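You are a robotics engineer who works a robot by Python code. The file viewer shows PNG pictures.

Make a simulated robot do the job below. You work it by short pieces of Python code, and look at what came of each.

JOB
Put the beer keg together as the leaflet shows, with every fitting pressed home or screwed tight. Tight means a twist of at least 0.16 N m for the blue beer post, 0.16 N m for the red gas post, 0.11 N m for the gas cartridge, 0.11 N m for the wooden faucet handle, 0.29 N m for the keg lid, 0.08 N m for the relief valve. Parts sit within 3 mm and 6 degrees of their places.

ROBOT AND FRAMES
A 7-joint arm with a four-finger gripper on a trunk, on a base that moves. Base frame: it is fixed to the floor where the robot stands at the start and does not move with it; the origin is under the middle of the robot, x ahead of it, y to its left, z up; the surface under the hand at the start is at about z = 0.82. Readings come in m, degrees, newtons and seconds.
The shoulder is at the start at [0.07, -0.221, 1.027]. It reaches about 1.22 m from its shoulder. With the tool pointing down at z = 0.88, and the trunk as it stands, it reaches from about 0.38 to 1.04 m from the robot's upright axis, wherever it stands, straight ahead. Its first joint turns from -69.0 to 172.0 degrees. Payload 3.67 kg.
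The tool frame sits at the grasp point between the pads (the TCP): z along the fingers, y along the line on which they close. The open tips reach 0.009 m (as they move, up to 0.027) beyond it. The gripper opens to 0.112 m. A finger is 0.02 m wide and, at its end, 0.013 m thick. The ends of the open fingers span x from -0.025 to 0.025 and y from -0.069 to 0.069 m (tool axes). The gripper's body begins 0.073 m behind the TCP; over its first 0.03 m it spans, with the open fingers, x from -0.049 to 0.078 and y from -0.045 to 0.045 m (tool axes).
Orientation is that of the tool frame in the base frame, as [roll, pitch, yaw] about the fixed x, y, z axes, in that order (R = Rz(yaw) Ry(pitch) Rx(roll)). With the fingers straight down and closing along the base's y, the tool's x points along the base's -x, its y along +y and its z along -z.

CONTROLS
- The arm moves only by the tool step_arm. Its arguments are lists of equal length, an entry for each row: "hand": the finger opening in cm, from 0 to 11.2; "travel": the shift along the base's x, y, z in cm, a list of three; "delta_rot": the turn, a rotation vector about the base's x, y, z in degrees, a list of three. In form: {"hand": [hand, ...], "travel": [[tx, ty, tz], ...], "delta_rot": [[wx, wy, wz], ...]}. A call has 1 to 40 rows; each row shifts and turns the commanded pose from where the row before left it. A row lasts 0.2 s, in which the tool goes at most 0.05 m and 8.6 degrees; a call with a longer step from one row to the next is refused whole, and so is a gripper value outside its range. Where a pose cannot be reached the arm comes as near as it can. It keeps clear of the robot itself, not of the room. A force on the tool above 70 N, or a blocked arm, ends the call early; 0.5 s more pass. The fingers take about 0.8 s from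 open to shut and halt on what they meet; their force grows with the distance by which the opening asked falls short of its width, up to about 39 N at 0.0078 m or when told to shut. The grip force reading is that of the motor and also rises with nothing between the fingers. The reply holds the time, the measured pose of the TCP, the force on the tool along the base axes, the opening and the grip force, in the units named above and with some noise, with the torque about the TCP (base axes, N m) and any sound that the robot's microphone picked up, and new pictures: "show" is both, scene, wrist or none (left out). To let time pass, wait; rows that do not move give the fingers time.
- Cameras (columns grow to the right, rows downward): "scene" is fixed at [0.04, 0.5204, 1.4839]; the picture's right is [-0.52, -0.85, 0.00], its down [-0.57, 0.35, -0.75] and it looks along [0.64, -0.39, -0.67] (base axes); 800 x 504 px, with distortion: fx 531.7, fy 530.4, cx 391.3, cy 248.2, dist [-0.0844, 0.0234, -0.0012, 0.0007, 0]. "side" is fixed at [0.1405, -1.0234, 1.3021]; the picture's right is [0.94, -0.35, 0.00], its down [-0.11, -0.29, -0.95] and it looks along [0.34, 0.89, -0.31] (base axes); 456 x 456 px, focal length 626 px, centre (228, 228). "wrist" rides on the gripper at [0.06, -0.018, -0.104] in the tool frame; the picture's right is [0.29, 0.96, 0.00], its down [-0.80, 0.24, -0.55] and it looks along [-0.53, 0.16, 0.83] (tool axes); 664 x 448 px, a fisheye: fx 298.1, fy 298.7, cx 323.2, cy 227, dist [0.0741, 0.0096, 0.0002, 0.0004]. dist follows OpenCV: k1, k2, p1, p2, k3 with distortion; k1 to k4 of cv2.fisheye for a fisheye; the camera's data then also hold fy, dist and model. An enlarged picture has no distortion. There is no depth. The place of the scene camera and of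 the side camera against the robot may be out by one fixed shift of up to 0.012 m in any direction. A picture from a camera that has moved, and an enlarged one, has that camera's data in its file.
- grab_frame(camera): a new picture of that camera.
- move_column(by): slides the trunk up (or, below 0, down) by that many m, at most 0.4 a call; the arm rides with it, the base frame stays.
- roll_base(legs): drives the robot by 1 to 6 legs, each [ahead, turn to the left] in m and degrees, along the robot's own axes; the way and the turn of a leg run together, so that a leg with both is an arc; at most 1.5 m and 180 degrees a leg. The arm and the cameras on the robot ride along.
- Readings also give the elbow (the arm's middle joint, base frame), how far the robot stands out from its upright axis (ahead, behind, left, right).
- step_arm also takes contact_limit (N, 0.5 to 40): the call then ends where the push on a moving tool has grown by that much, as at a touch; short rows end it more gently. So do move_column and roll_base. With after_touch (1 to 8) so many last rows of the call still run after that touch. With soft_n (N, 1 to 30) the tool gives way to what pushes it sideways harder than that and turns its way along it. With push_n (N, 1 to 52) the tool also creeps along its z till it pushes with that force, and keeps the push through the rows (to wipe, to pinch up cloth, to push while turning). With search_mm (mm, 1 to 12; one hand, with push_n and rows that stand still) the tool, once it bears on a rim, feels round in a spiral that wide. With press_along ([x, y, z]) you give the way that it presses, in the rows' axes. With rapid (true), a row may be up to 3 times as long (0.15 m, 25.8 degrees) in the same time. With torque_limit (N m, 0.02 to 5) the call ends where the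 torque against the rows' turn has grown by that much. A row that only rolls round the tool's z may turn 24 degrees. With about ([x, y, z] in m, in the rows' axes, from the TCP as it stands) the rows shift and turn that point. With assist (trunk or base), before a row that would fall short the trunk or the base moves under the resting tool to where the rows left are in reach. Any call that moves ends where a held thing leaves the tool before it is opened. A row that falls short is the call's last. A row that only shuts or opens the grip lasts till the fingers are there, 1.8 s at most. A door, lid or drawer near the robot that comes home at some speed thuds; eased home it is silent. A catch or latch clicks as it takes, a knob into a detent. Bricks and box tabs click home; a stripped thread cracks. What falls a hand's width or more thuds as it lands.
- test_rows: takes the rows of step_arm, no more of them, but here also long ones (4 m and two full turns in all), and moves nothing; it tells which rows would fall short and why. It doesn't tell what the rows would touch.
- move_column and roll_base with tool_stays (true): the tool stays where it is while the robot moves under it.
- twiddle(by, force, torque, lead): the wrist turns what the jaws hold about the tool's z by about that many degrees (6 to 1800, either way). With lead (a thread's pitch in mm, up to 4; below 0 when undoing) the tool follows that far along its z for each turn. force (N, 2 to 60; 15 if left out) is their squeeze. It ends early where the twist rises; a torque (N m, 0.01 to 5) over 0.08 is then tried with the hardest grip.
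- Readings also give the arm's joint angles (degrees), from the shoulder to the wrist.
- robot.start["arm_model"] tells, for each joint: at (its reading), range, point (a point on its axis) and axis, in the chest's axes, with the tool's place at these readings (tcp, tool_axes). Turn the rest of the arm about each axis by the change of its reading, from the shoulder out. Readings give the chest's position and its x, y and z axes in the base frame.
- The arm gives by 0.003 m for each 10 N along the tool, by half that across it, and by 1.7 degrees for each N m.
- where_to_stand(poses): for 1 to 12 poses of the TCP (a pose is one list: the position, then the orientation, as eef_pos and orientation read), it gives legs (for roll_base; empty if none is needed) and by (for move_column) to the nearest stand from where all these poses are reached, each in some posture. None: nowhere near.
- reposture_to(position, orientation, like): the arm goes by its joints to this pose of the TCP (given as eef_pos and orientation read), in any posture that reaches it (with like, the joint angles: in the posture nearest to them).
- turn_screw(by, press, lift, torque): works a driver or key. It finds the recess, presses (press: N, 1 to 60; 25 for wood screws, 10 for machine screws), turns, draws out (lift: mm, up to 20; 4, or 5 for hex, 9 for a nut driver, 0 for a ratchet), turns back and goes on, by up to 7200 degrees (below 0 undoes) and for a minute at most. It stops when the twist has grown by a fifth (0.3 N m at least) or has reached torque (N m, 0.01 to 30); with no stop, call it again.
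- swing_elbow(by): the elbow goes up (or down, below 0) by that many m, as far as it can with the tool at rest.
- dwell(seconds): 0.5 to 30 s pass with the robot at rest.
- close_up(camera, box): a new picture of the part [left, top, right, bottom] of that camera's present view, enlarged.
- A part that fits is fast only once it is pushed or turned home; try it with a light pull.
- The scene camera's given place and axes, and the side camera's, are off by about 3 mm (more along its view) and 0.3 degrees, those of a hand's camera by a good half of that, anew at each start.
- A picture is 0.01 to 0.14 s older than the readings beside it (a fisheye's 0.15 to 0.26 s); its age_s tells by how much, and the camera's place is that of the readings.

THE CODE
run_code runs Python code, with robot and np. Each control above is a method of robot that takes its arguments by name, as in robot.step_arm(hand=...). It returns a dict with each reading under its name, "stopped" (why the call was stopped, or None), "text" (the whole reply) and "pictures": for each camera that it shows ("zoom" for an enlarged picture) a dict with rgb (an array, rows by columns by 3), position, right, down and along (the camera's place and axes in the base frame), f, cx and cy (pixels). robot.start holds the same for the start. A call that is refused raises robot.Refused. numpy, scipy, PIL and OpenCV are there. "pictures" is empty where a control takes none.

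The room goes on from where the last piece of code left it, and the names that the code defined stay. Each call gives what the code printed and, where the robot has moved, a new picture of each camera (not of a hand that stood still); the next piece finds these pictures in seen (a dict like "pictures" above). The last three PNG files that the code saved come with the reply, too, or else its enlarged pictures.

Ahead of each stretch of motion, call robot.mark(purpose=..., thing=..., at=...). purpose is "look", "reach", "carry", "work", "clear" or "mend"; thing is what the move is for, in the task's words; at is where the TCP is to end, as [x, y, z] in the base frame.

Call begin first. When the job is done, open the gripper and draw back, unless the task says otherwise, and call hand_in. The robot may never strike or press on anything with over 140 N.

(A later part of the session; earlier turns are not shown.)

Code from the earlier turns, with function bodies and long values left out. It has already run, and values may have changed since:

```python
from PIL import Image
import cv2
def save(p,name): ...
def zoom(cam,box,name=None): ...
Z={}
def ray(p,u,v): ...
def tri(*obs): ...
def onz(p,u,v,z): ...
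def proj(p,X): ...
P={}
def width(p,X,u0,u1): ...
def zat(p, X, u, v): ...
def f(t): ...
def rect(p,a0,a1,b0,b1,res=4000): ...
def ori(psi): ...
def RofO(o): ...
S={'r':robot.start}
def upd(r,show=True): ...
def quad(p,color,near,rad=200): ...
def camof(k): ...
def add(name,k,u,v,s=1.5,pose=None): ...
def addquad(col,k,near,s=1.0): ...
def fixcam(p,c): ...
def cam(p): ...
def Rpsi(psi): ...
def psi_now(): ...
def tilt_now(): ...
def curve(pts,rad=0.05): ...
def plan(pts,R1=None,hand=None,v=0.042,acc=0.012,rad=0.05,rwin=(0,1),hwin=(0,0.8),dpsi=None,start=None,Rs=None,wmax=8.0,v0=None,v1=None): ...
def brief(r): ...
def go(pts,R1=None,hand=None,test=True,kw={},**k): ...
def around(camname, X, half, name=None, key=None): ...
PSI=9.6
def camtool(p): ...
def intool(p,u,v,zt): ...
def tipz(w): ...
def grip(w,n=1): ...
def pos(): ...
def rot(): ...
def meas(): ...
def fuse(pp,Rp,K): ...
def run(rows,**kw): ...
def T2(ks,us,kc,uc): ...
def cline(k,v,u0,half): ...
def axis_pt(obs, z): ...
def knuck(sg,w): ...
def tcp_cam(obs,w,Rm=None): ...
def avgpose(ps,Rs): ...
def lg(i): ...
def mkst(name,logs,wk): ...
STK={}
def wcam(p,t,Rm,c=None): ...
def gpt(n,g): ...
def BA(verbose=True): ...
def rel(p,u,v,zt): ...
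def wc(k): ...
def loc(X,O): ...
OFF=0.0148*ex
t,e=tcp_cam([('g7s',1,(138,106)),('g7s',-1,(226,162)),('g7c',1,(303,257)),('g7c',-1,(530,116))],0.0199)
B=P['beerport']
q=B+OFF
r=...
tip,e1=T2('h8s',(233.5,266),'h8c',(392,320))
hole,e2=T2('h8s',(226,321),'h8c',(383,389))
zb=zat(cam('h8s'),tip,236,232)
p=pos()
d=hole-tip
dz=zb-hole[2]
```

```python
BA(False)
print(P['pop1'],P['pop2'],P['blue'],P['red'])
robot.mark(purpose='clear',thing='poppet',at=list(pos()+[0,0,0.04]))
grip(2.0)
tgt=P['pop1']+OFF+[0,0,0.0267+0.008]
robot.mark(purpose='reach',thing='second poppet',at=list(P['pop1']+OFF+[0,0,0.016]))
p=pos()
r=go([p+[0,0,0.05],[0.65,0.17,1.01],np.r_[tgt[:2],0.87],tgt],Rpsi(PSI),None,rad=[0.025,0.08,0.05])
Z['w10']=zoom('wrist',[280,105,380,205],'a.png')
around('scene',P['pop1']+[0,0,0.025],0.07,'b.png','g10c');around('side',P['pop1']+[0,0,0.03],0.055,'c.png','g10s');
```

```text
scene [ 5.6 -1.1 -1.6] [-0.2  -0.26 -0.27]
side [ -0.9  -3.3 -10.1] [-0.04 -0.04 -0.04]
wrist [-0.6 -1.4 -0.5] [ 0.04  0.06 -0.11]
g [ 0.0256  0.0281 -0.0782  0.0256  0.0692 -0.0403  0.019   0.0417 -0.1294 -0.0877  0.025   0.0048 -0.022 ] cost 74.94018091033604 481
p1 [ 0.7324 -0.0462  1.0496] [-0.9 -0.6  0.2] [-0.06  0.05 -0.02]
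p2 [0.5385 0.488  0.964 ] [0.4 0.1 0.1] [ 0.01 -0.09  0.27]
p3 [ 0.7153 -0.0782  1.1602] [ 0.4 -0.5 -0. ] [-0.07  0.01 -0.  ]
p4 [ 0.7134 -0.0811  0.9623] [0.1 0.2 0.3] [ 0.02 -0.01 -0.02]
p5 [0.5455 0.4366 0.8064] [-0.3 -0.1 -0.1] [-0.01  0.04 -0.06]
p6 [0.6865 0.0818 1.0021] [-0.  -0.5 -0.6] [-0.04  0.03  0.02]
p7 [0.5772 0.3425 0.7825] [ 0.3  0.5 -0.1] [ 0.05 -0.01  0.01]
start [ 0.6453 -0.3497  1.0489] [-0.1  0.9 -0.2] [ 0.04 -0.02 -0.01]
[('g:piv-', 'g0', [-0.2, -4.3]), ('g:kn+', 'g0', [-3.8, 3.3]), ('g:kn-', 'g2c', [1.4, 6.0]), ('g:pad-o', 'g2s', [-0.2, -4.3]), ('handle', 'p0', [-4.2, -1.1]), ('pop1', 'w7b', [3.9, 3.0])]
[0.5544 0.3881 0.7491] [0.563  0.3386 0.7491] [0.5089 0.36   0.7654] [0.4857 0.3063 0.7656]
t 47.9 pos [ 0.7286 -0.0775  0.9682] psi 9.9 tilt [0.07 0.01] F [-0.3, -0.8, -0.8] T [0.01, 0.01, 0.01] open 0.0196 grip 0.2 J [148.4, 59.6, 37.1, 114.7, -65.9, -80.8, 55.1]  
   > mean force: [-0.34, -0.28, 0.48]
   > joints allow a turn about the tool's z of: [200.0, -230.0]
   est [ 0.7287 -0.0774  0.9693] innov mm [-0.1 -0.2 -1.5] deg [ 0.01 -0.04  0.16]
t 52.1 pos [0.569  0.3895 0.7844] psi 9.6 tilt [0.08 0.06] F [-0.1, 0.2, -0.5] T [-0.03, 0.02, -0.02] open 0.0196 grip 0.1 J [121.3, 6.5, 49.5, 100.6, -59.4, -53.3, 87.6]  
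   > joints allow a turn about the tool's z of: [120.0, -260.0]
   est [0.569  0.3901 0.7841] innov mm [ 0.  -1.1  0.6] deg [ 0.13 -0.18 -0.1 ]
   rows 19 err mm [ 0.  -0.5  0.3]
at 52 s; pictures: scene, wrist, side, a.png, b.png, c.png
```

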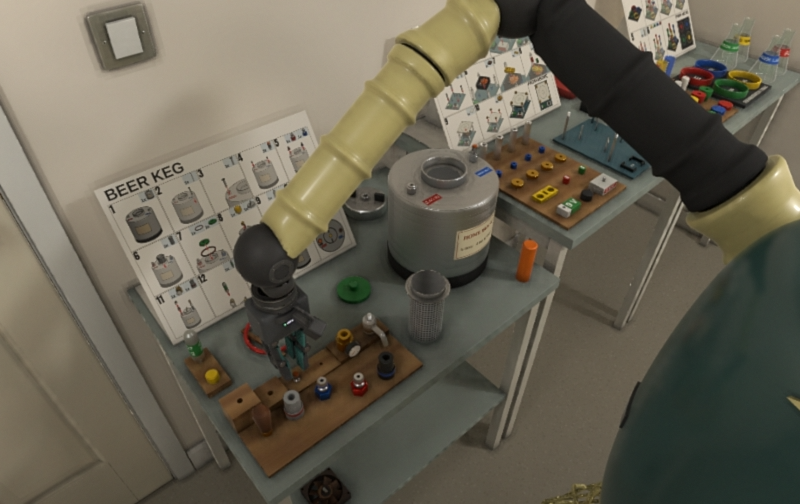

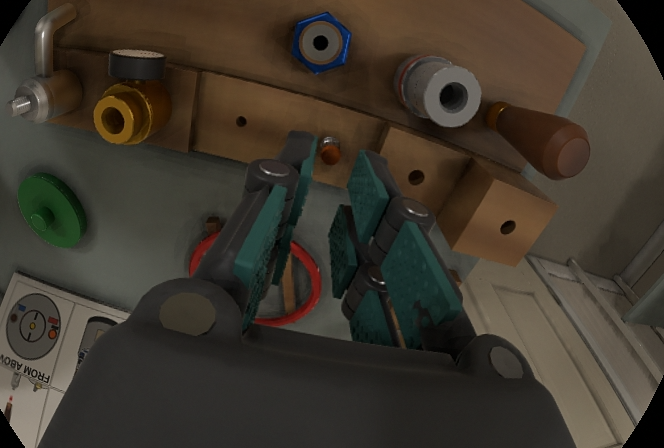

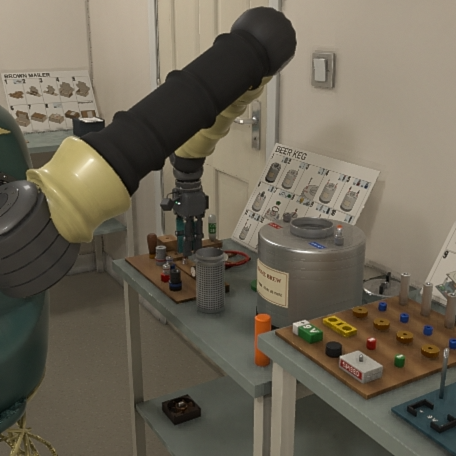

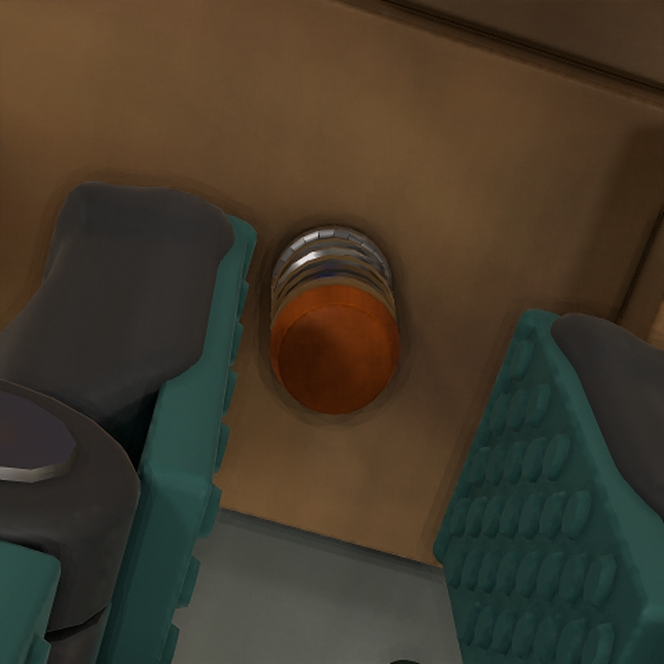

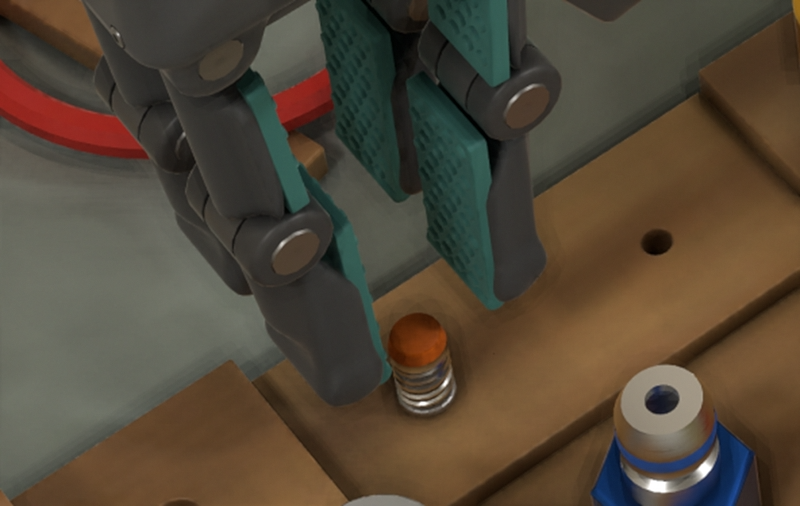

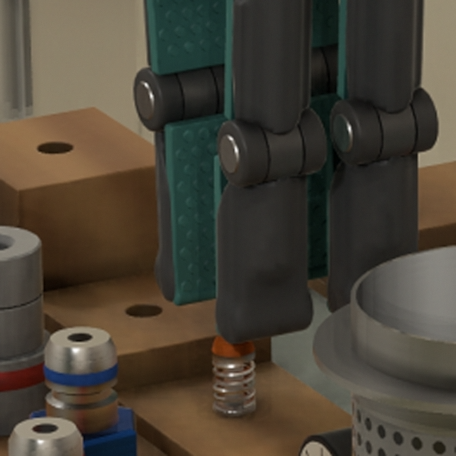

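```python
t,e=tcp_cam([('g10s',1,(144,100)),('g10s',-1,(229,154)),('g10c',1,(295,252)),('g10c',-1,(527,106))],0.0196)
w=rel(Z['w10'],334,360,t[2]-P['pop1'][2]); f_=rot().inv().apply(P['pop1']-t)
print(t,e,'wrist',w,'fixed',f_)
Z['w10b']=zoom('wrist',[280,0,365,85]);Z['w10h']=zoom('wrist',[385,40,600,190])
mkst('p10',[lg(-1)],['w10'])
for k in('w10','w10b','w10h'): STK[k]='p10'
for k,n,uv in [('g10s','kw+0.0196',(144,100)),('g10s','kw-0.0196',(229,154)),('g10c','kw+0.0196',(295,252)),('g10c','kw-0.0196',(527,106))]: add('g:'+n,k,*uv,1.5,'p10')
add('blue','g10c',661.5,399,1.5);add('blue','g10s',78,337,1.5);add('red','g10s',45,428,1.5)
o=(w+f_)/2; assert abs(o[1])<0.003 and abs(o[0]-0.0148)<0.003
S['p']=t.copy()
go([t+rot().apply(o-[0.0148,0,0.0175])],Rpsi(PSI),None,acc=0.005)
r=grip(0.7)
assert 0.0075<r['opening']<0.012
G=P['gasport']
robot.mark(purpose='carry',thing='second poppet',at=list(G+OFF+[0,0,0.04]))
p=pos(); q=G+OFF
r=go([p+[0,0,0.10],[0.655,0.21,1.015],np.r_[q[:2],1.015],np.r_[q[:2],0.984]],Rpsi(PSI),None,rad=[0.07,0.08,0.025],acc=0.009)
around('side',G+[0,0,0.02],0.04,'a.png','h11s');around('scene',G+[0,0,0.022],0.05,'b.png','h11c');around('side',B+[0,0,0.01],0.03,'c.png','bp_s');
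```

```text
[0.5686 0.3904 0.783 ] [ 0.3  0.1 -0.4 -0.1  0.6 -0.3 -0.6  0.2] wrist [ 0.0138 -0.0008  0.0339] fixed [0.0144 0.0001 0.0339]
t 53.1 pos [0.5695 0.3908 0.7683] psi 9.6 tilt [0.05 0.03] F [-0.3, 0.6, -0.4] T [-0.01, 0.01, 0.01] open 0.0196 grip 0.0 J [120.5, 5.8, 48.5, 100.4, -59.9, -52.0, 87.9]  
   > joints allow a turn about the tool's z of: [110.0, -260.0]
   est [0.5694 0.3903 0.7671] innov mm [0.2 0.6 1.7] deg [ 0.13 -0.18 -0.1 ]
   rows 3 err mm [0.  0.2 0.4]
t 53.8 pos [0.5687 0.3904 0.7682] psi 9.6 tilt [0.05 0.05] F [-0.2, -0.3, 0.0] T [0.01, 0.04, 0.01] open 0.0103 grip 23.7 J [120.5, 5.8, 48.5, 100.4, -59.9, -51.9, 87.9]  
   > mean force: [-0.08, 0.27, 0.15]
   > joints allow a turn about the tool's z of: [110.0, -260.0]
   est [0.5692 0.3903 0.7673] innov mm [-0.7  0.1  1.1] deg [ 0.08 -0.04 -0.07]
t 57.6 pos [0.7026 0.0832 0.9825] psi 9.5 tilt [ 0.06 -0.08] F [0.0, -0.2, 0.2] T [0.0, -0.02, 0.02] open 0.0103 grip 23.1 J [140.6, 42.3, 45.0, 110.8, -58.3, -73.9, 64.7]  
   > joints allow a turn about the tool's z of: [170.0, -240.0]
   est [0.7021 0.0837 0.9833] innov mm [ 1.  -0.8 -1.5] deg [-0.18 -0.13 -0.2 ]
   rows 16 err mm [ 0.4 -0.4 -0.7]
at 58 s; pictures: scene, wrist, side, a.png, b.png, c.png
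```

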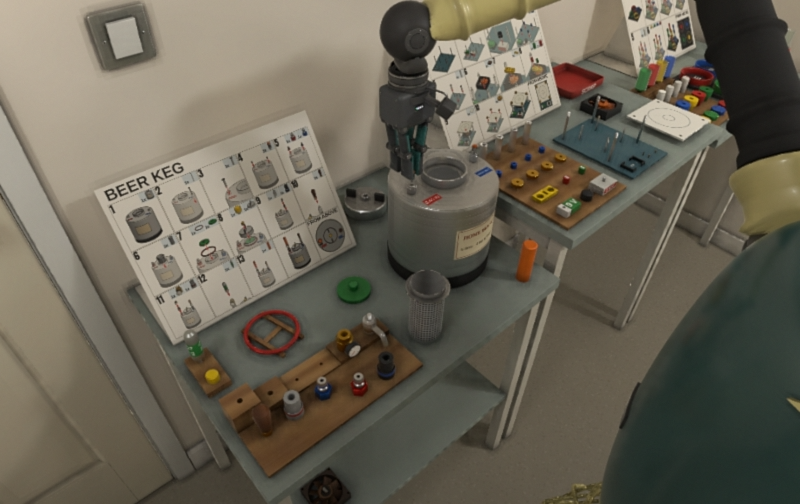

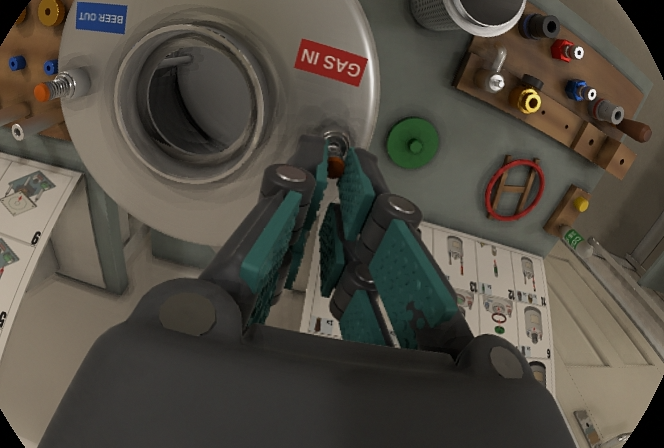

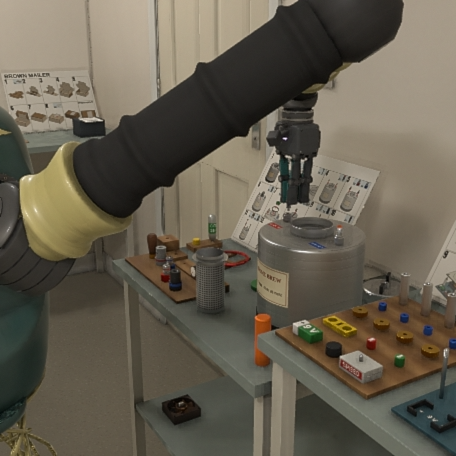

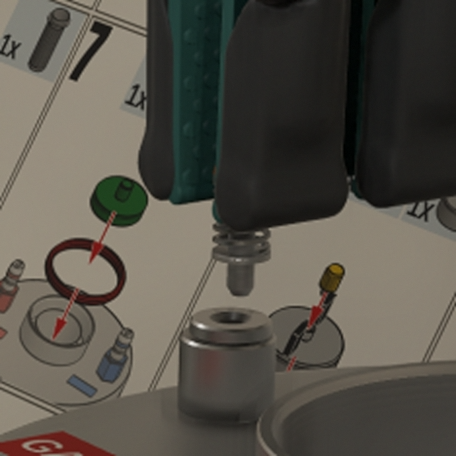

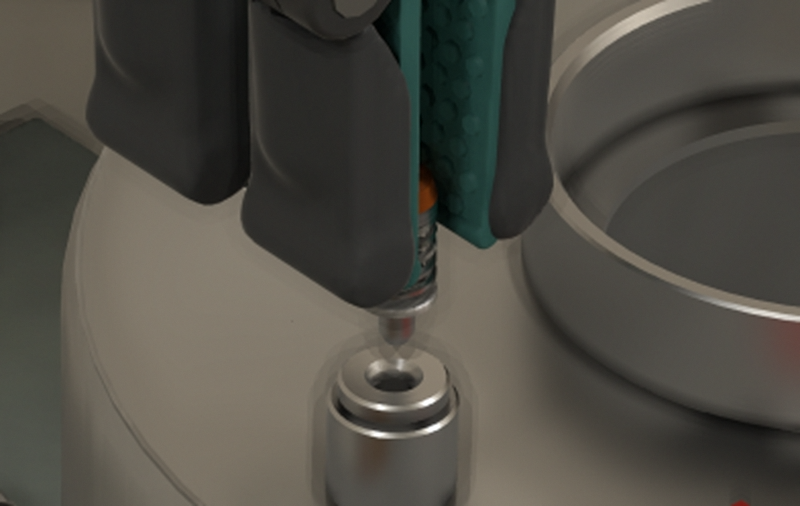

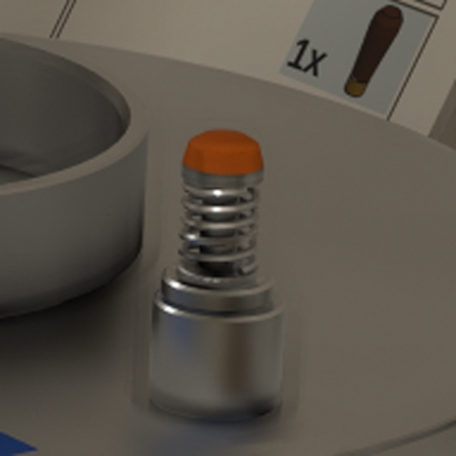

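```python
tip,e1=T2('h11s',(240.5,291.5),'h11c',(396,340)); hole,e2=T2('h11s',(231,316),'h11c',(394,375))
zb=zat(cam('h11s'),tip,241,257)
print(tip,e1,hole,e2,(tip-hole)*1000,'foot over flange',zb-hole[2])
p=pos(); d=hole-tip; dz=zb-hole[2]
go([p+[d[0],d[1],-0.002],p+[d[0],d[1],-dz-0.0003]],None,None,rad=0.001,v=0.003,acc=0.003,kw=dict(contact_limit=3))
around('side',G+[0,0,0.012],0.03,'a.png','h12s');around('scene',G+[0,0,0.012],0.04,'b.png','h12c');
```

```text
[0.6886 0.0804 0.941 ] 0.35 [0.6874 0.0813 0.9364] 0.23 [ 1.1891 -0.8901  4.5247] foot over flange 0.011135581663060945
t 59.0 pos [0.7014 0.0853 0.9731] psi 9.5 tilt [ 0.08 -0.11] F [-0.1, 0.3, 0.3] T [-0.05, 0.02, 0.01] open 0.0103 grip 22.9 J [140.2, 42.0, 44.5, 111.4, -58.7, -72.8, 65.1]  
   > joints allow a turn about the tool's z of: [170.0, -240.0]
   est [0.701  0.0847 0.9722] innov mm [0.5 0.7 1.2] deg [-0.1  -0.07 -0.11]
   rows 5 err mm [0.1 0.2 0.3]
at 59 s; pictures: scene, wrist, side, a.png, b.png
```

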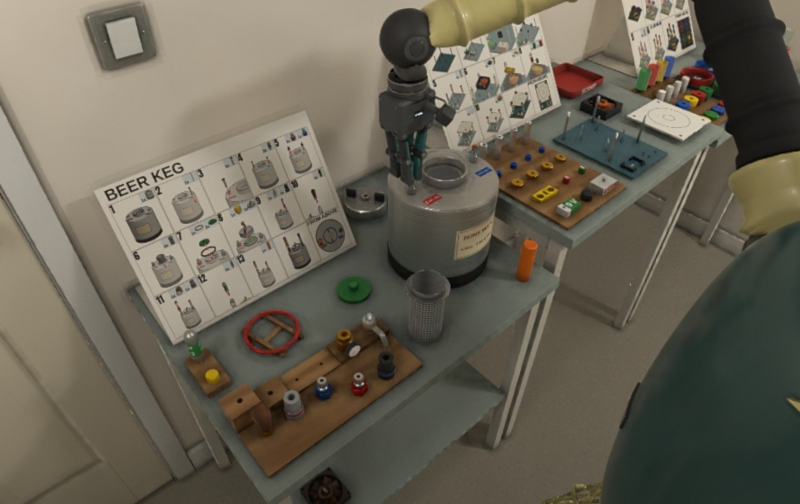

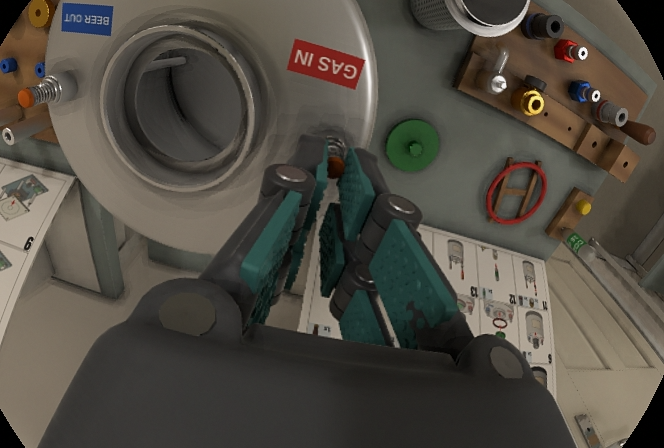

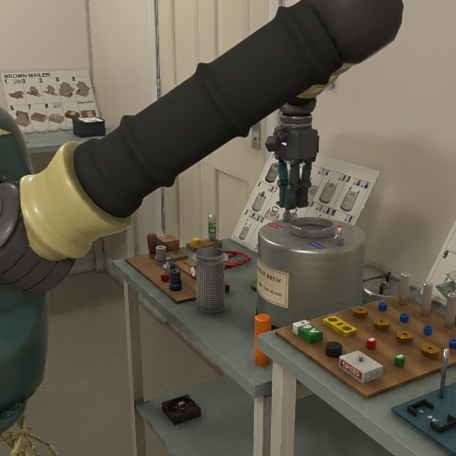

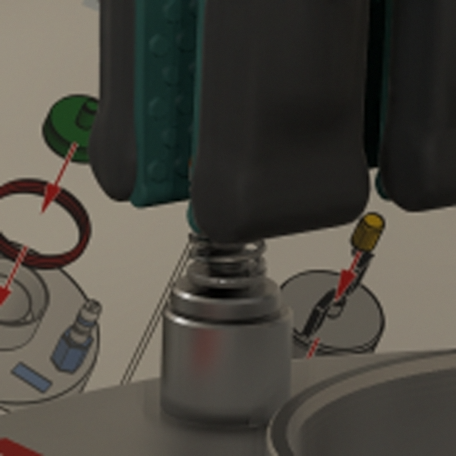

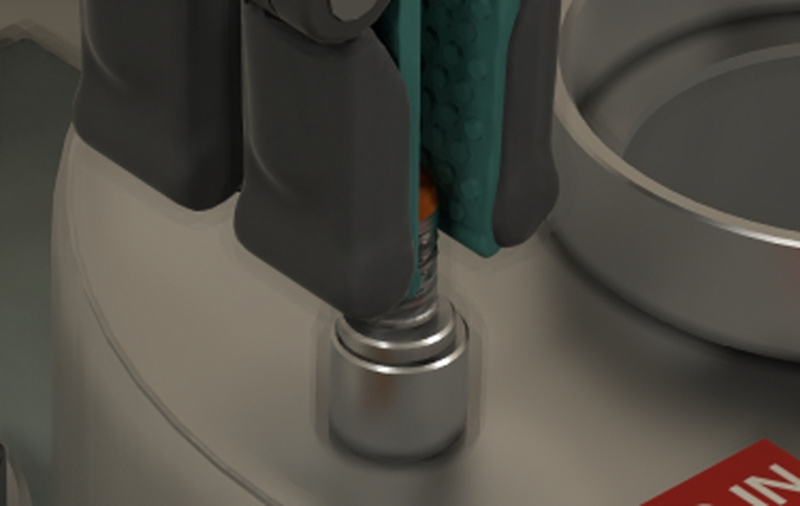

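```python
hx,e=tri((wc('w5b'),191,182),(wc('w7b'),358,70)); print('hex corner',loc(hx,P['blue']),e)
hx2,e=tri((wc('w5b'),192,398),(wc('w7b'),272,317)); print('hex corner',loc(hx2,P['blue']),e)
depth=-(hx[2]+hx2[2])/2+P['blue'][2]; print(depth)
assert 0.018<depth<0.025
robot.mark(purpose='clear',thing='second poppet',at=list(pos()+[0,0,0.04]))
grip(2.0)
tgt=P['red']+[0,0,0.0265-(depth-0.004)]
robot.mark(purpose='reach',thing='red gas post',at=list(tgt))
p=pos()
r=go([p+[0,0,0.045],[0.62,0.19,0.99],np.r_[tgt[:2],0.87],tgt],Rpsi(PSI),3.0,rad=[0.025,0.08,0.05],hwin=(0.2,0.5))
Z['w13']=zoom('wrist',[270,130,400,260],'a.png')
around('scene',P['red']+[0,0,0.01],0.07,'b.png','g13c');around('side',P['red']+[0,0,0.005],0.055,'c.png','g13s');
print(rel(Z['w13'],332,332,pos()[2]-P['red'][2]))
```

```text
hex corner [-14.2  -1.3 -22. ] [np.float64(0.00020199902089617394), np.float64(0.00020199902089604804)]
hex corner [ 14.4   1.4 -21.3] [np.float64(0.00019548296467406383), np.float64(0.00019548296467406304)]
0.021650728410644526
t 59.6 pos [0.6995 0.0837 0.9725] psi 9.5 tilt [ 0.09 -0.1 ] F [1.1, 0.6, -0.4] T [-0.01, -0.01, -0.02] open 0.0203 grip 0.4 J [140.2, 42.0, 44.5, 111.4, -58.7, -72.8, 65.2]  
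   > mean force: [0.05, -0.08, 0.35]
   > joints allow a turn about the tool's z of: [170.0, -240.0]
   est [0.7006 0.0845 0.9723] innov mm [-1.5 -1.   0.3] deg [ 0.02 -0.04 -0.08]
t 62.8 pos [0.4844 0.3085 0.7756] psi 9.5 tilt [0.03 0.1 ] F [0.2, 0.2, -0.3] T [-0.02, -0.03, 0.02] open 0.0305 grip 0.0 J [126.9, 8.9, 47.5, 117.6, -64.9, -46.1, 99.6]  
   > joints allow a turn about the tool's z of: [110.0, -280.0]
   est [0.4851 0.3085 0.775 ] innov mm [-1.3  2.2  1.1] deg [ 0.21 -0.07 -0.3 ]
   rows 14 err mm [-0.6  2.2  0.5]
[0.0075 0.0029 0.0093]
at 63 s; pictures: scene, wrist, side, a.png, b.png, c.png
```

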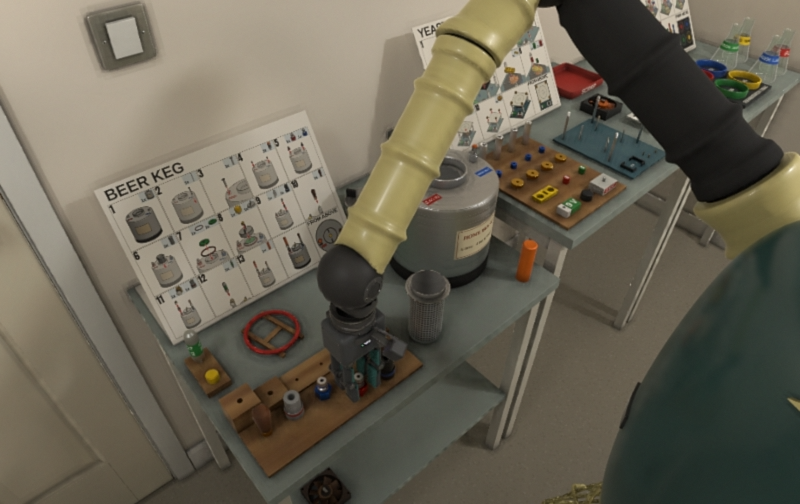

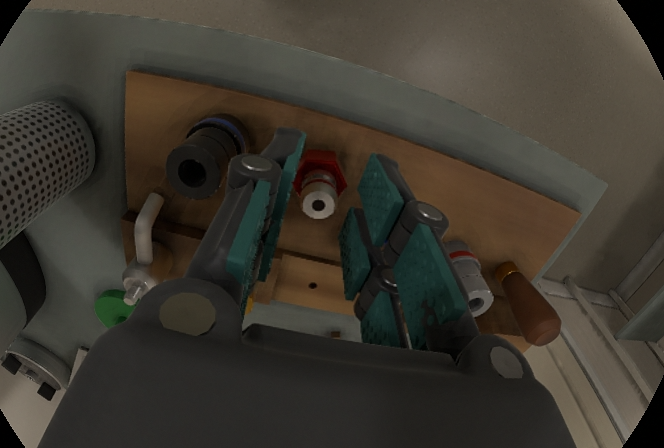

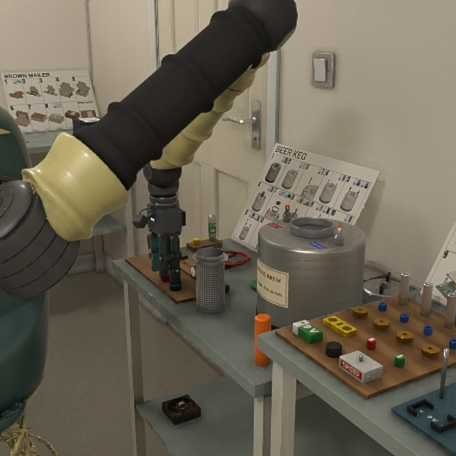

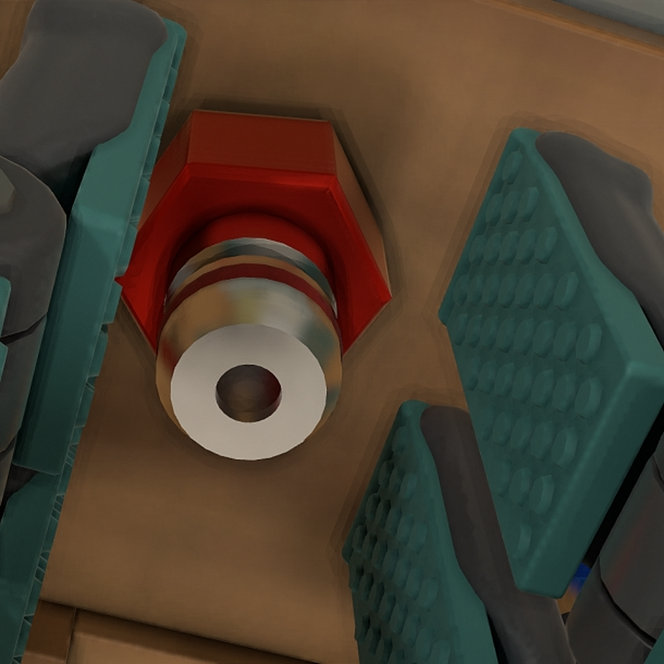

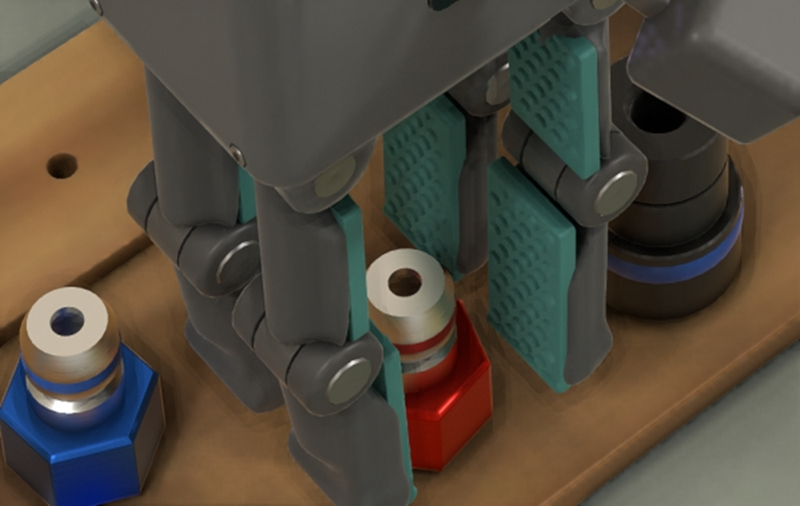

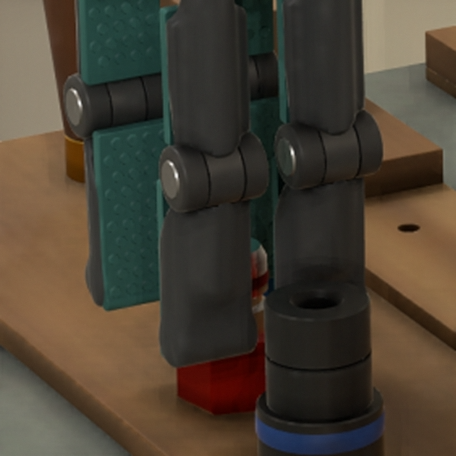

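```python
t,e=tcp_cam([('g13s',1,(73,106)),('g13s',-1,(170,179)),('g13c',1,(349,381)),('g13c',-1,(617,193))],0.0303)
w=rel(Z['w13'],249,392,t[2]-P['red'][2]); f_=rot().inv().apply(P['red']-t)
print(t,e,'wrist',w,'fixed',f_)
```

```text
[0.4838 0.3086 0.7744] [ 0.5  0.4 -0.6 -0.5  1.4 -0.6 -1.4  0.6] wrist [-0.     -0.0024  0.0088] fixed [-0.0016 -0.0026  0.0088]
at 63 s; pictures: none, as the robot has not moved
```

```python
S['p']=t.copy()
d=(rot().apply([-0.0008,-0.0025,0.001])*100).tolist()
r=run(dict(hand=[2.4,1.0],travel=[d,[0,0,0]],delta_rot=[[0,0,0]]*2))
assert 0.012<r['opening']<0.018
robot.mark(purpose='carry',thing='red gas post',at=list(G+[0,0,0.04]))
p=pos(); q=G
r=go([p+[0,0,0.12],[0.62,0.18,1.035],np.r_[q[:2],1.035],np.r_[q[:2],1.006]],Rpsi(PSI),None,rad=[0.07,0.08,0.025],acc=0.009)
around('side',G+[0,0,0.04],0.06,'a.png','h14s');around('scene',G+[0,0,0.045],0.075,'b.png','h14c');Z['w14']=zoom('wrist',[270,130,400,260],'c.png')
```

```text
t 63.5 pos [0.4859 0.3052 0.7748] psi 9.4 tilt [0.04 0.13] F [0.4, -0.4, 2.0] T [0.01, 0.0, -0.02] open 0.0125 grip 10.8 J [127.0, 9.1, 47.3, 117.8, -65.1, -45.9, 99.5]  
   > joints allow a turn about the tool's z of: [110.0, -280.0]
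   est [0.4852 0.306  0.7738] innov mm [ 0.9 -1.1  1.4] deg [ 0.12 -0.04 -0.16]
t 67.2 pos [0.6881 0.0782 1.0088] psi 9.7 tilt [ 0.02 -0.13] F [0.5, 0.0, -0.1] T [0.01, 0.0, -0.01] open 0.0125 grip 10.8 J [142.0, 43.3, 46.9, 111.7, -57.5, -76.6, 65.2]  
   > joints allow a turn about the tool's z of: [170.0, -240.0]
   est [0.6875 0.0782 1.0088] innov mm [ 1.1 -3.4  2.8] deg [-0.3  -0.05  0.3 ]
   rows 16 err mm [ 0.5 -3.4  2.8]
at 67 s; pictures: scene, wrist, side, a.png, b.png, c.png
```

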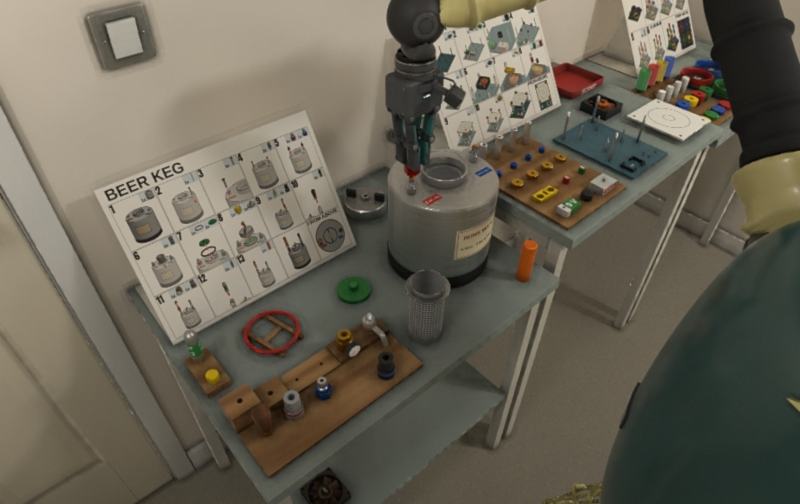

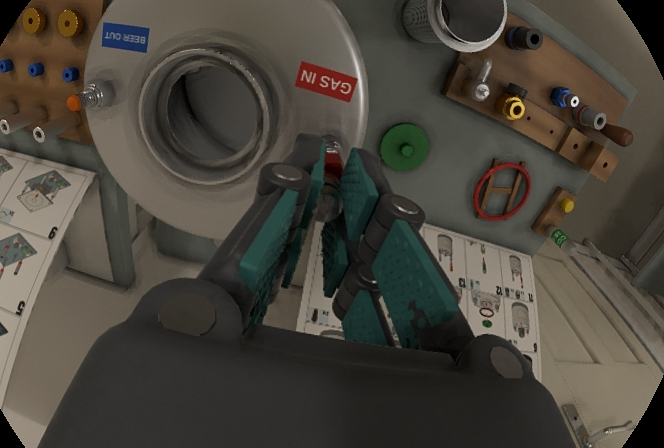

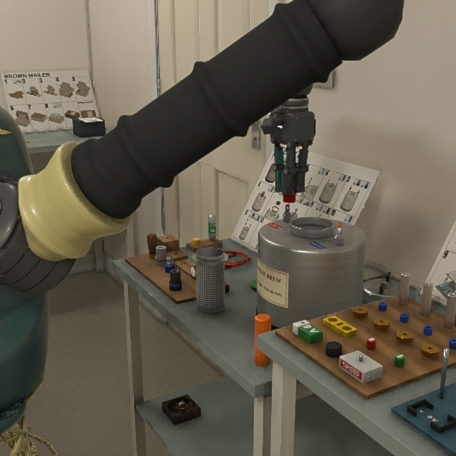

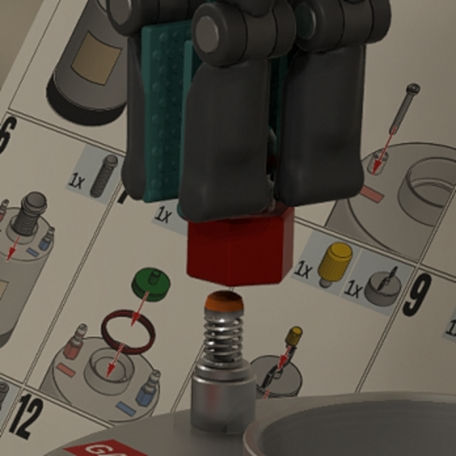

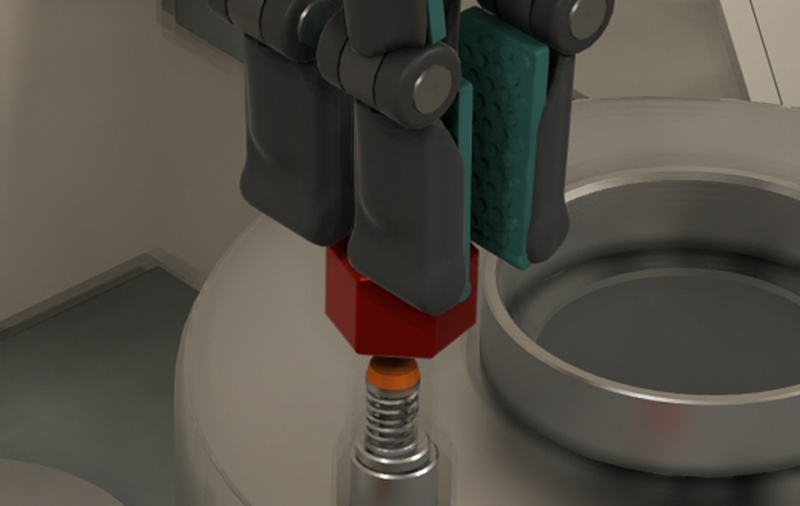

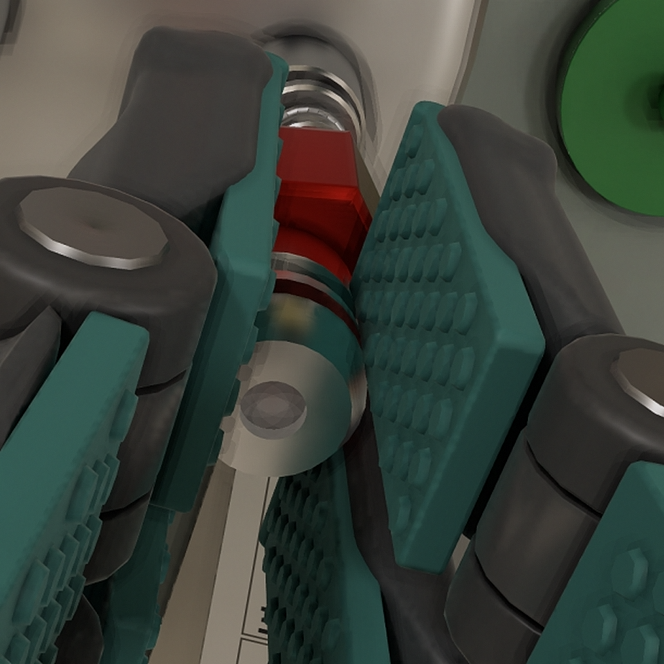

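```python
t,e=tcp_cam([('h14s',1,(121,11)),('h14s',-1,(206,36)),('h14c',1,(431,91)),('h14c',-1,(588,19))],0.0125)
bot,e1=T2('h14s',(239.5,275),'h14c',(400.5,318)); pt,e2=T2('h14s',(225,297),'h14c',(393,366))
print(t,e,bot,e1,pt,e2,'G',G)
print('bottom in tool',rot().inv().apply(bot-t),'top in tool',rel(Z['w14'],273,409,(t-bot)[2]-0.039))
def over(k,segs,name,scale=1):
    p=Z[k] if isinstance(k,str) else k
    q=wc(k) if isinstance(k,str) and k in STK and STK[k] in S['T'] else cam(p)
    im=cv2.resize(np.clip(p['rgb']*1.5,0,255).astype('uint8'),None,fx=scale,fy=scale,interpolation=cv2.INTER_CUBIC)
    for sg in segs:
        uv=(proj(q,sg)+0.5)*scale-0.5
        cv2.polylines(im,[np.round(uv*16).astype('int32')],False,(0,255,255),1,cv2.LINE_AA,4)
    Image.fromarray(im).save(name)
def circ(c,r,n=72,a0=0):
    a=np.radians(a0)+np.linspace(0,2*np.pi,n+1); return np.array(c)+r*np.stack([np.cos(a),np.sin(a),0*a],1)
sg=[circ(bot,0.0143,6,PSI+20),circ(bot+[0,0,0.017],0.0143,6,PSI+20),circ(G,0.0083)]
over('h14s',sg,'a.png',2);over('h14c',sg,'b.png')
```

```text
[0.6886 0.0793 1.0071] [-1.1 -2.4  1.6  1.6 -0.8  1.7  0.9 -1.1] [0.6898 0.0791 0.9609] 0.43 [0.6871 0.0826 0.9537] 0.32 G [0.687  0.0816 0.9331]
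bottom in tool [-0.0012 -0.0002  0.0462] top in tool [-0.0002 -0.0001  0.0072]
at 67 s; pictures: a.png, b.png
```

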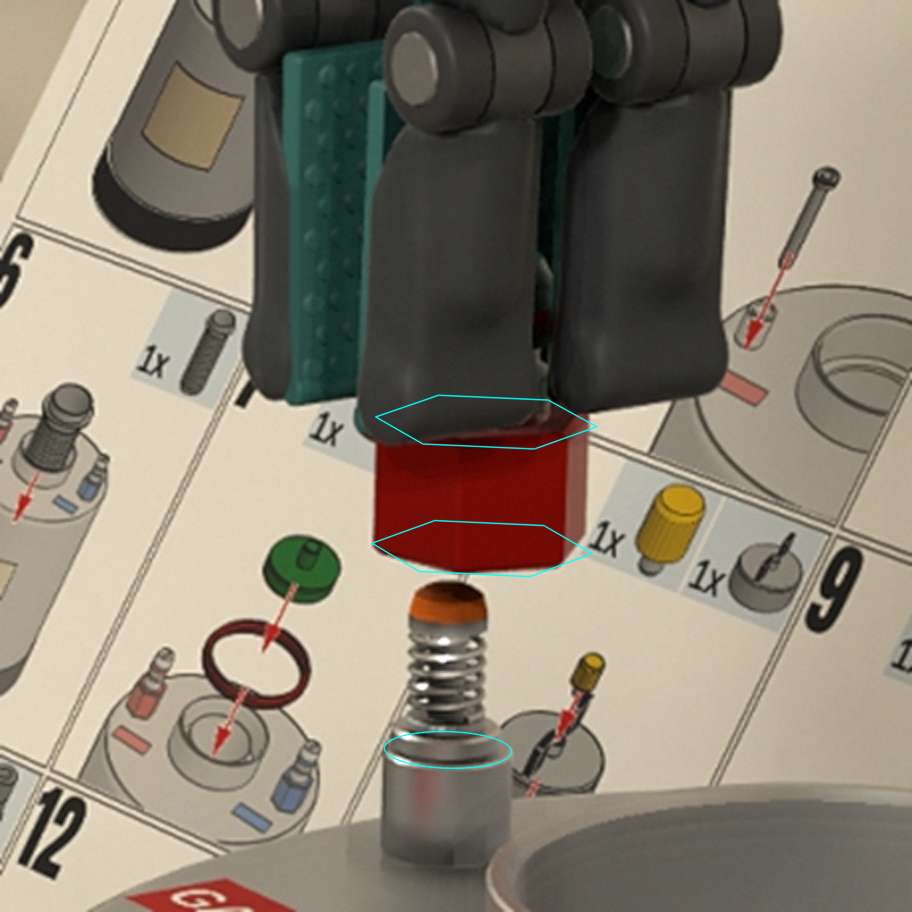

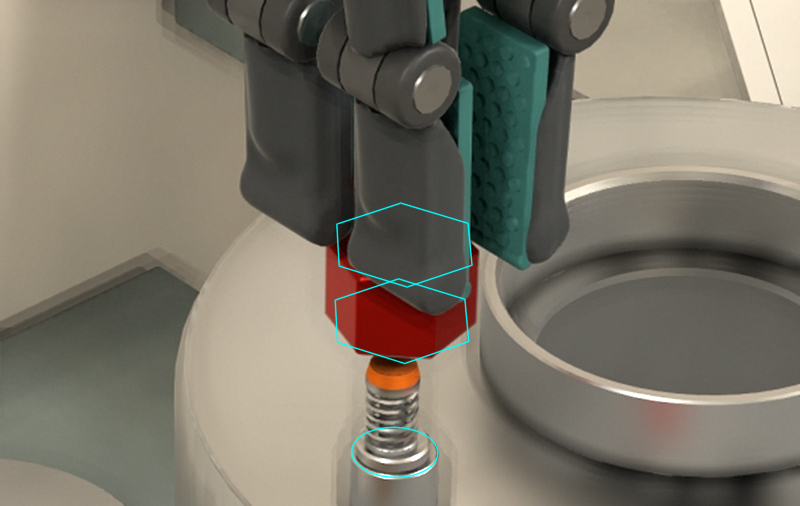

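```python
S['p']=t.copy(); p=pos(); d=np.array([-0.0024,0.0025,0])
r=go([p+d+[0,0,-0.005],p+d+[0,0,-0.041]],Rpsi(PSI),None,rad=0.002,v=0.004,acc=0.003,kw=dict(contact_limit=4))
around('side',G+[0,0,0.025],0.055,'a.png','h15s');around('scene',G+[0,0,0.03],0.075,'b.png','h15c');
```

```text
t 69.6 pos [0.6864 0.0815 0.981 ] psi 9.8 tilt [ 0.04 -0.24] F [0.7, 0.0, -0.4] T [-0.02, -0.04, 0.04] open 0.0125 grip 10.8 J [141.0, 42.8, 45.4, 113.1, -58.8, -73.7, 66.1] STOP stopped in row 9: the force on the tool changed by as much as was asked; the commanded pose now lies on the row's line, as far along as the tool got
   > joints allow a turn about the tool's z of: [170.0, -240.0]
   > stopped in row 9: the force on the tool changed by as much as was asked; the commanded pose now lies on the row's line, as far along as the tool got
   est [0.6864 0.0816 0.981 ] innov mm [ 0.2 -0.3 14.9] deg [-0.3  -0.05  0.3 ]
   rows 12 err mm [ 0.2 -0.2 14.9]
at 70 s; pictures: scene, wrist, side, a.png, b.png
```

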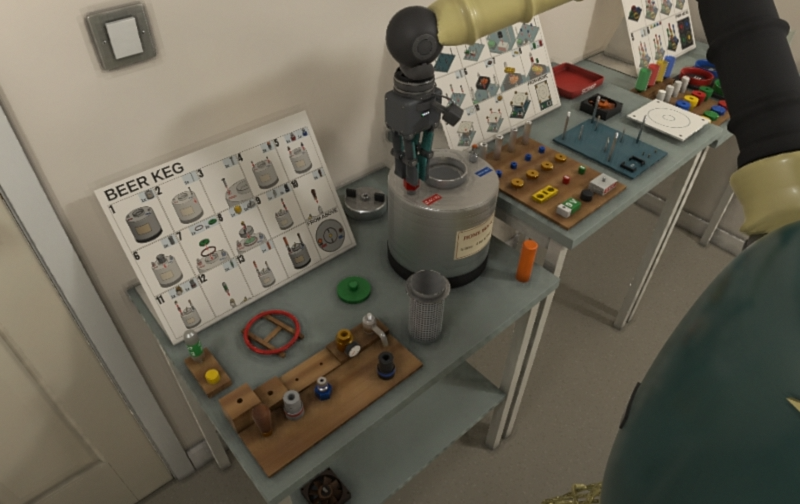

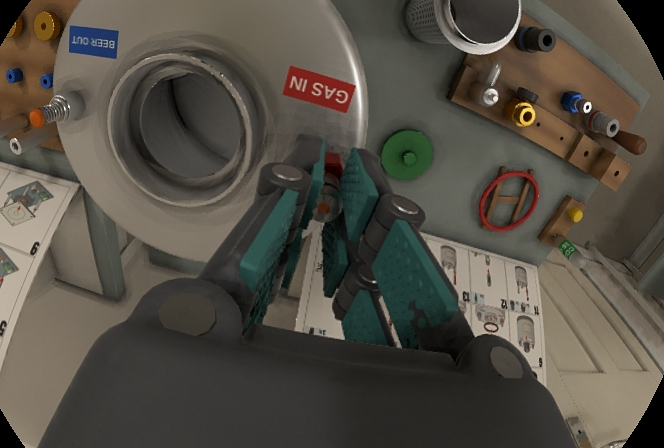

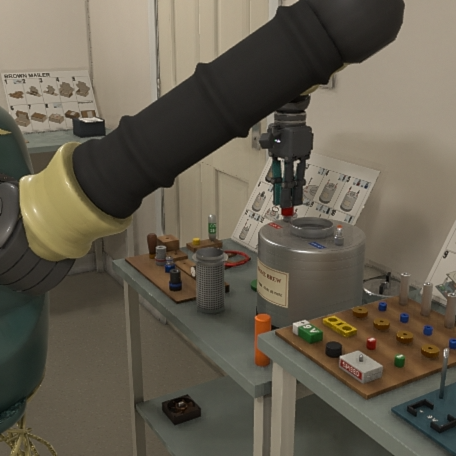

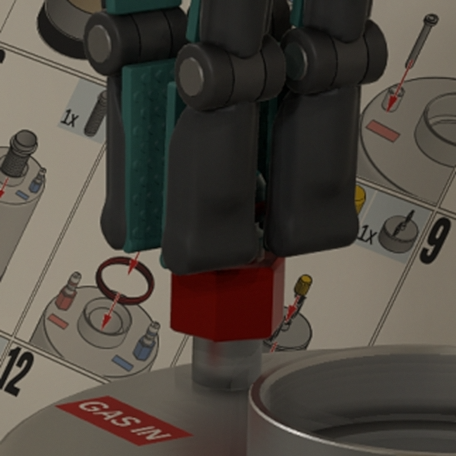

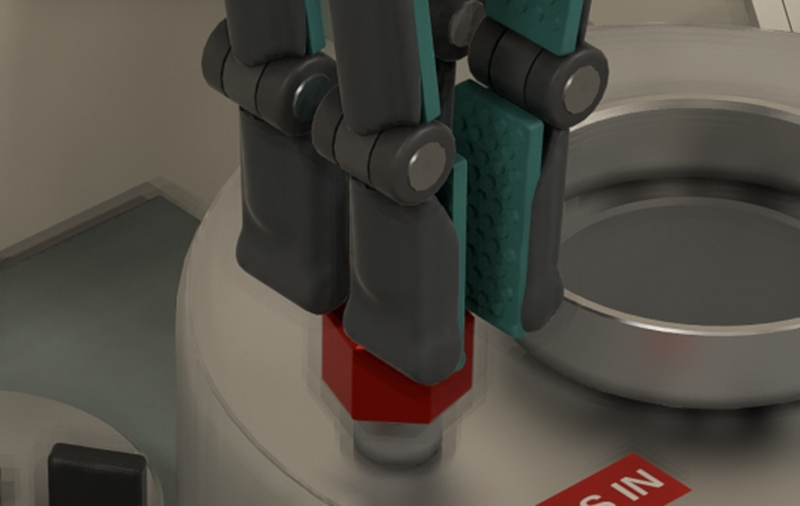

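```python
t,e=tcp_cam([('h15s',1,(98,45)),('h15s',-1,(190,77)),('h15c',1,(426,167)),('h15c',-1,(582,90))],0.0125)
bot,e1=T2('h15s',(226.5,329),'h15c',(396,381))
print(t,e,bot,e1,'bot-G mm',(bot-G)*1000)
Z['c1']=around('side',G+[0,0,0.0],0.025,'a.png');Z['c2']=around('scene',G+[0,0,0.0],0.035,'b.png');Z['w15']=zoom('wrist',[270,130,400,260],'c.png')
sg=[circ(G,0.0083),circ(G-[0,0,0.0135],0.0083),circ(bot,0.0143,6,PSI+50)]
over('c1',sg,'a.png',2);over('c2',sg,'b.png')
```

```text
[0.6858 0.0822 0.9795] [-0.4 -1.   0.8  0.5 -0.9  0.7  1.1 -0.3] [0.6873 0.0818 0.9328] 0.62 bot-G mm [ 0.2926  0.2244 -0.3175]
at 70 s; pictures: c.png, a.png, b.png
```

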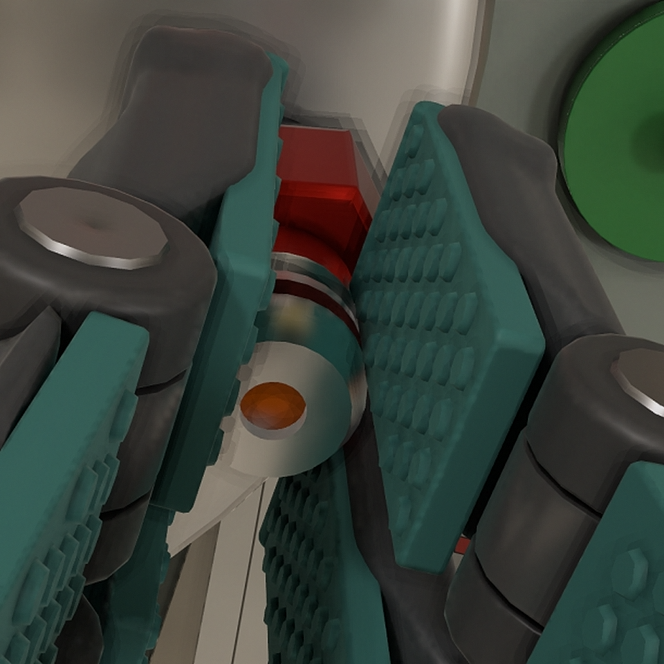

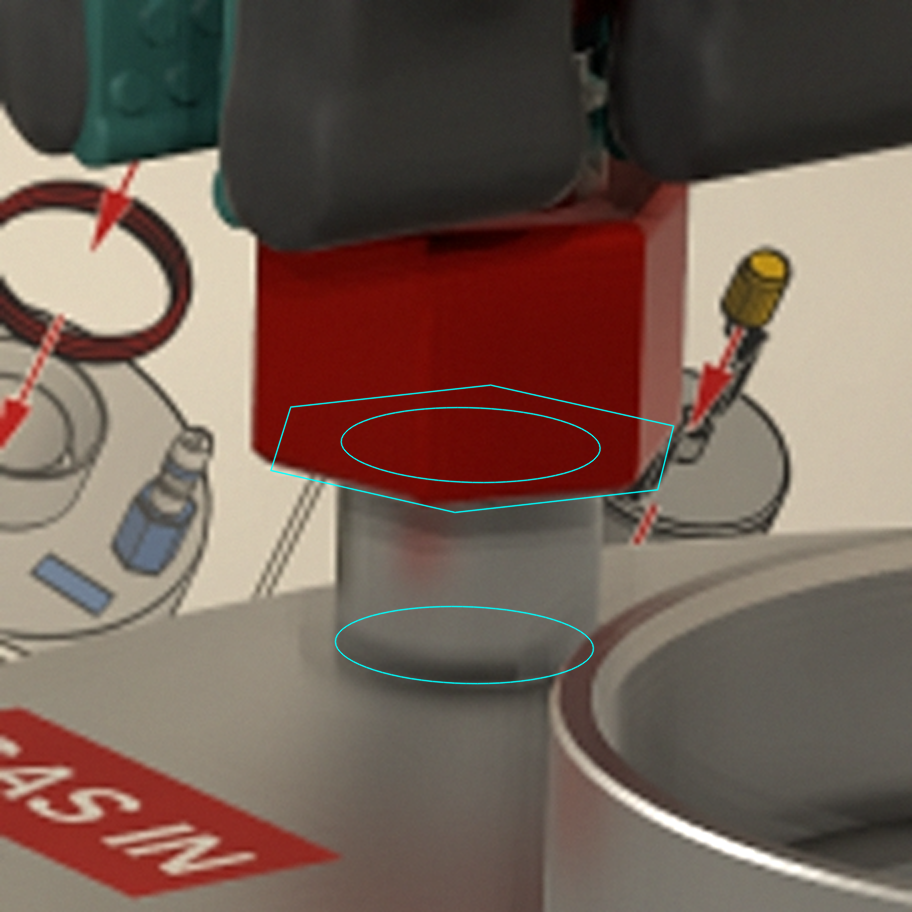

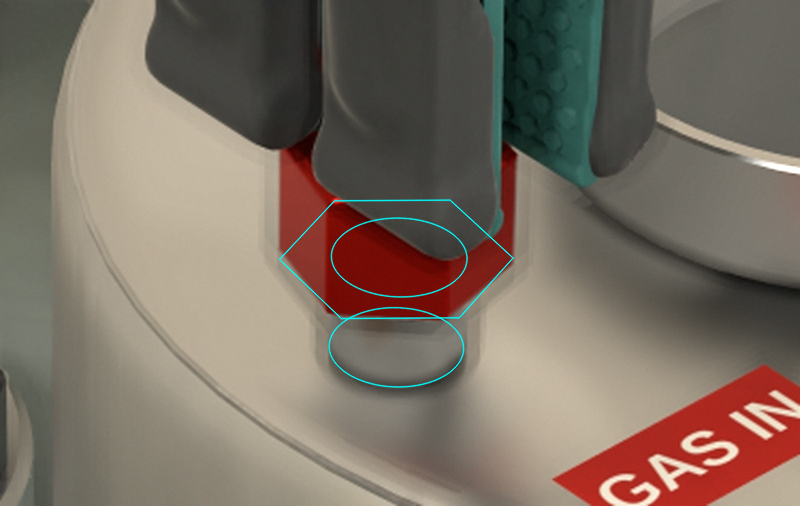

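```python
def knuck(sg,w): return gpt('kw'+('+' if sg>0 else '-')+str(w),S['g'])
S['p']=t+[0.0004,0,0]
def turnrows(deg,step=15,hand=None,dz=0.0):
    n=int(np.ceil(abs(deg)/step)); ax=np.array([0,0,-1.])
    return dict(hand=[S['hand'] if hand is None else hand]*n,travel=[[0,0,-dz*100/n]]*n,delta_rot=[(ax*deg/n).tolist()]*n)
robot.mark(purpose='work',thing='red gas post',at=list(pos()-[0,0,0.012]))
r=run(turnrows(90,12),push_n=5,torque_limit=0.12)
around('side',G+[0,0,0.02],0.055,'a.png','h16s');around('scene',G+[0,0,0.03],0.075,'b.png','h16c');
```

```text
t 71.7 pos [0.6871 0.0815 0.9716] psi -80.5 tilt [-0.14  0.06] F [-1.6, -3.8, 6.0] T [-0.1, 0.01, 0.01] open 0.0125 grip 10.5 J [152.6, 28.7, 25.0, 113.5, -43.0, -58.2, 144.0]  
   > joints allow a turn about the tool's z of: [80.0, -330.0]
   est [0.6869 0.0816 0.9716] innov mm [ 0.9 -0.7 -7.9] deg [ 0.12 -0.12 -0.44]
at 72 s; pictures: scene, wrist, side, a.png, b.png
```

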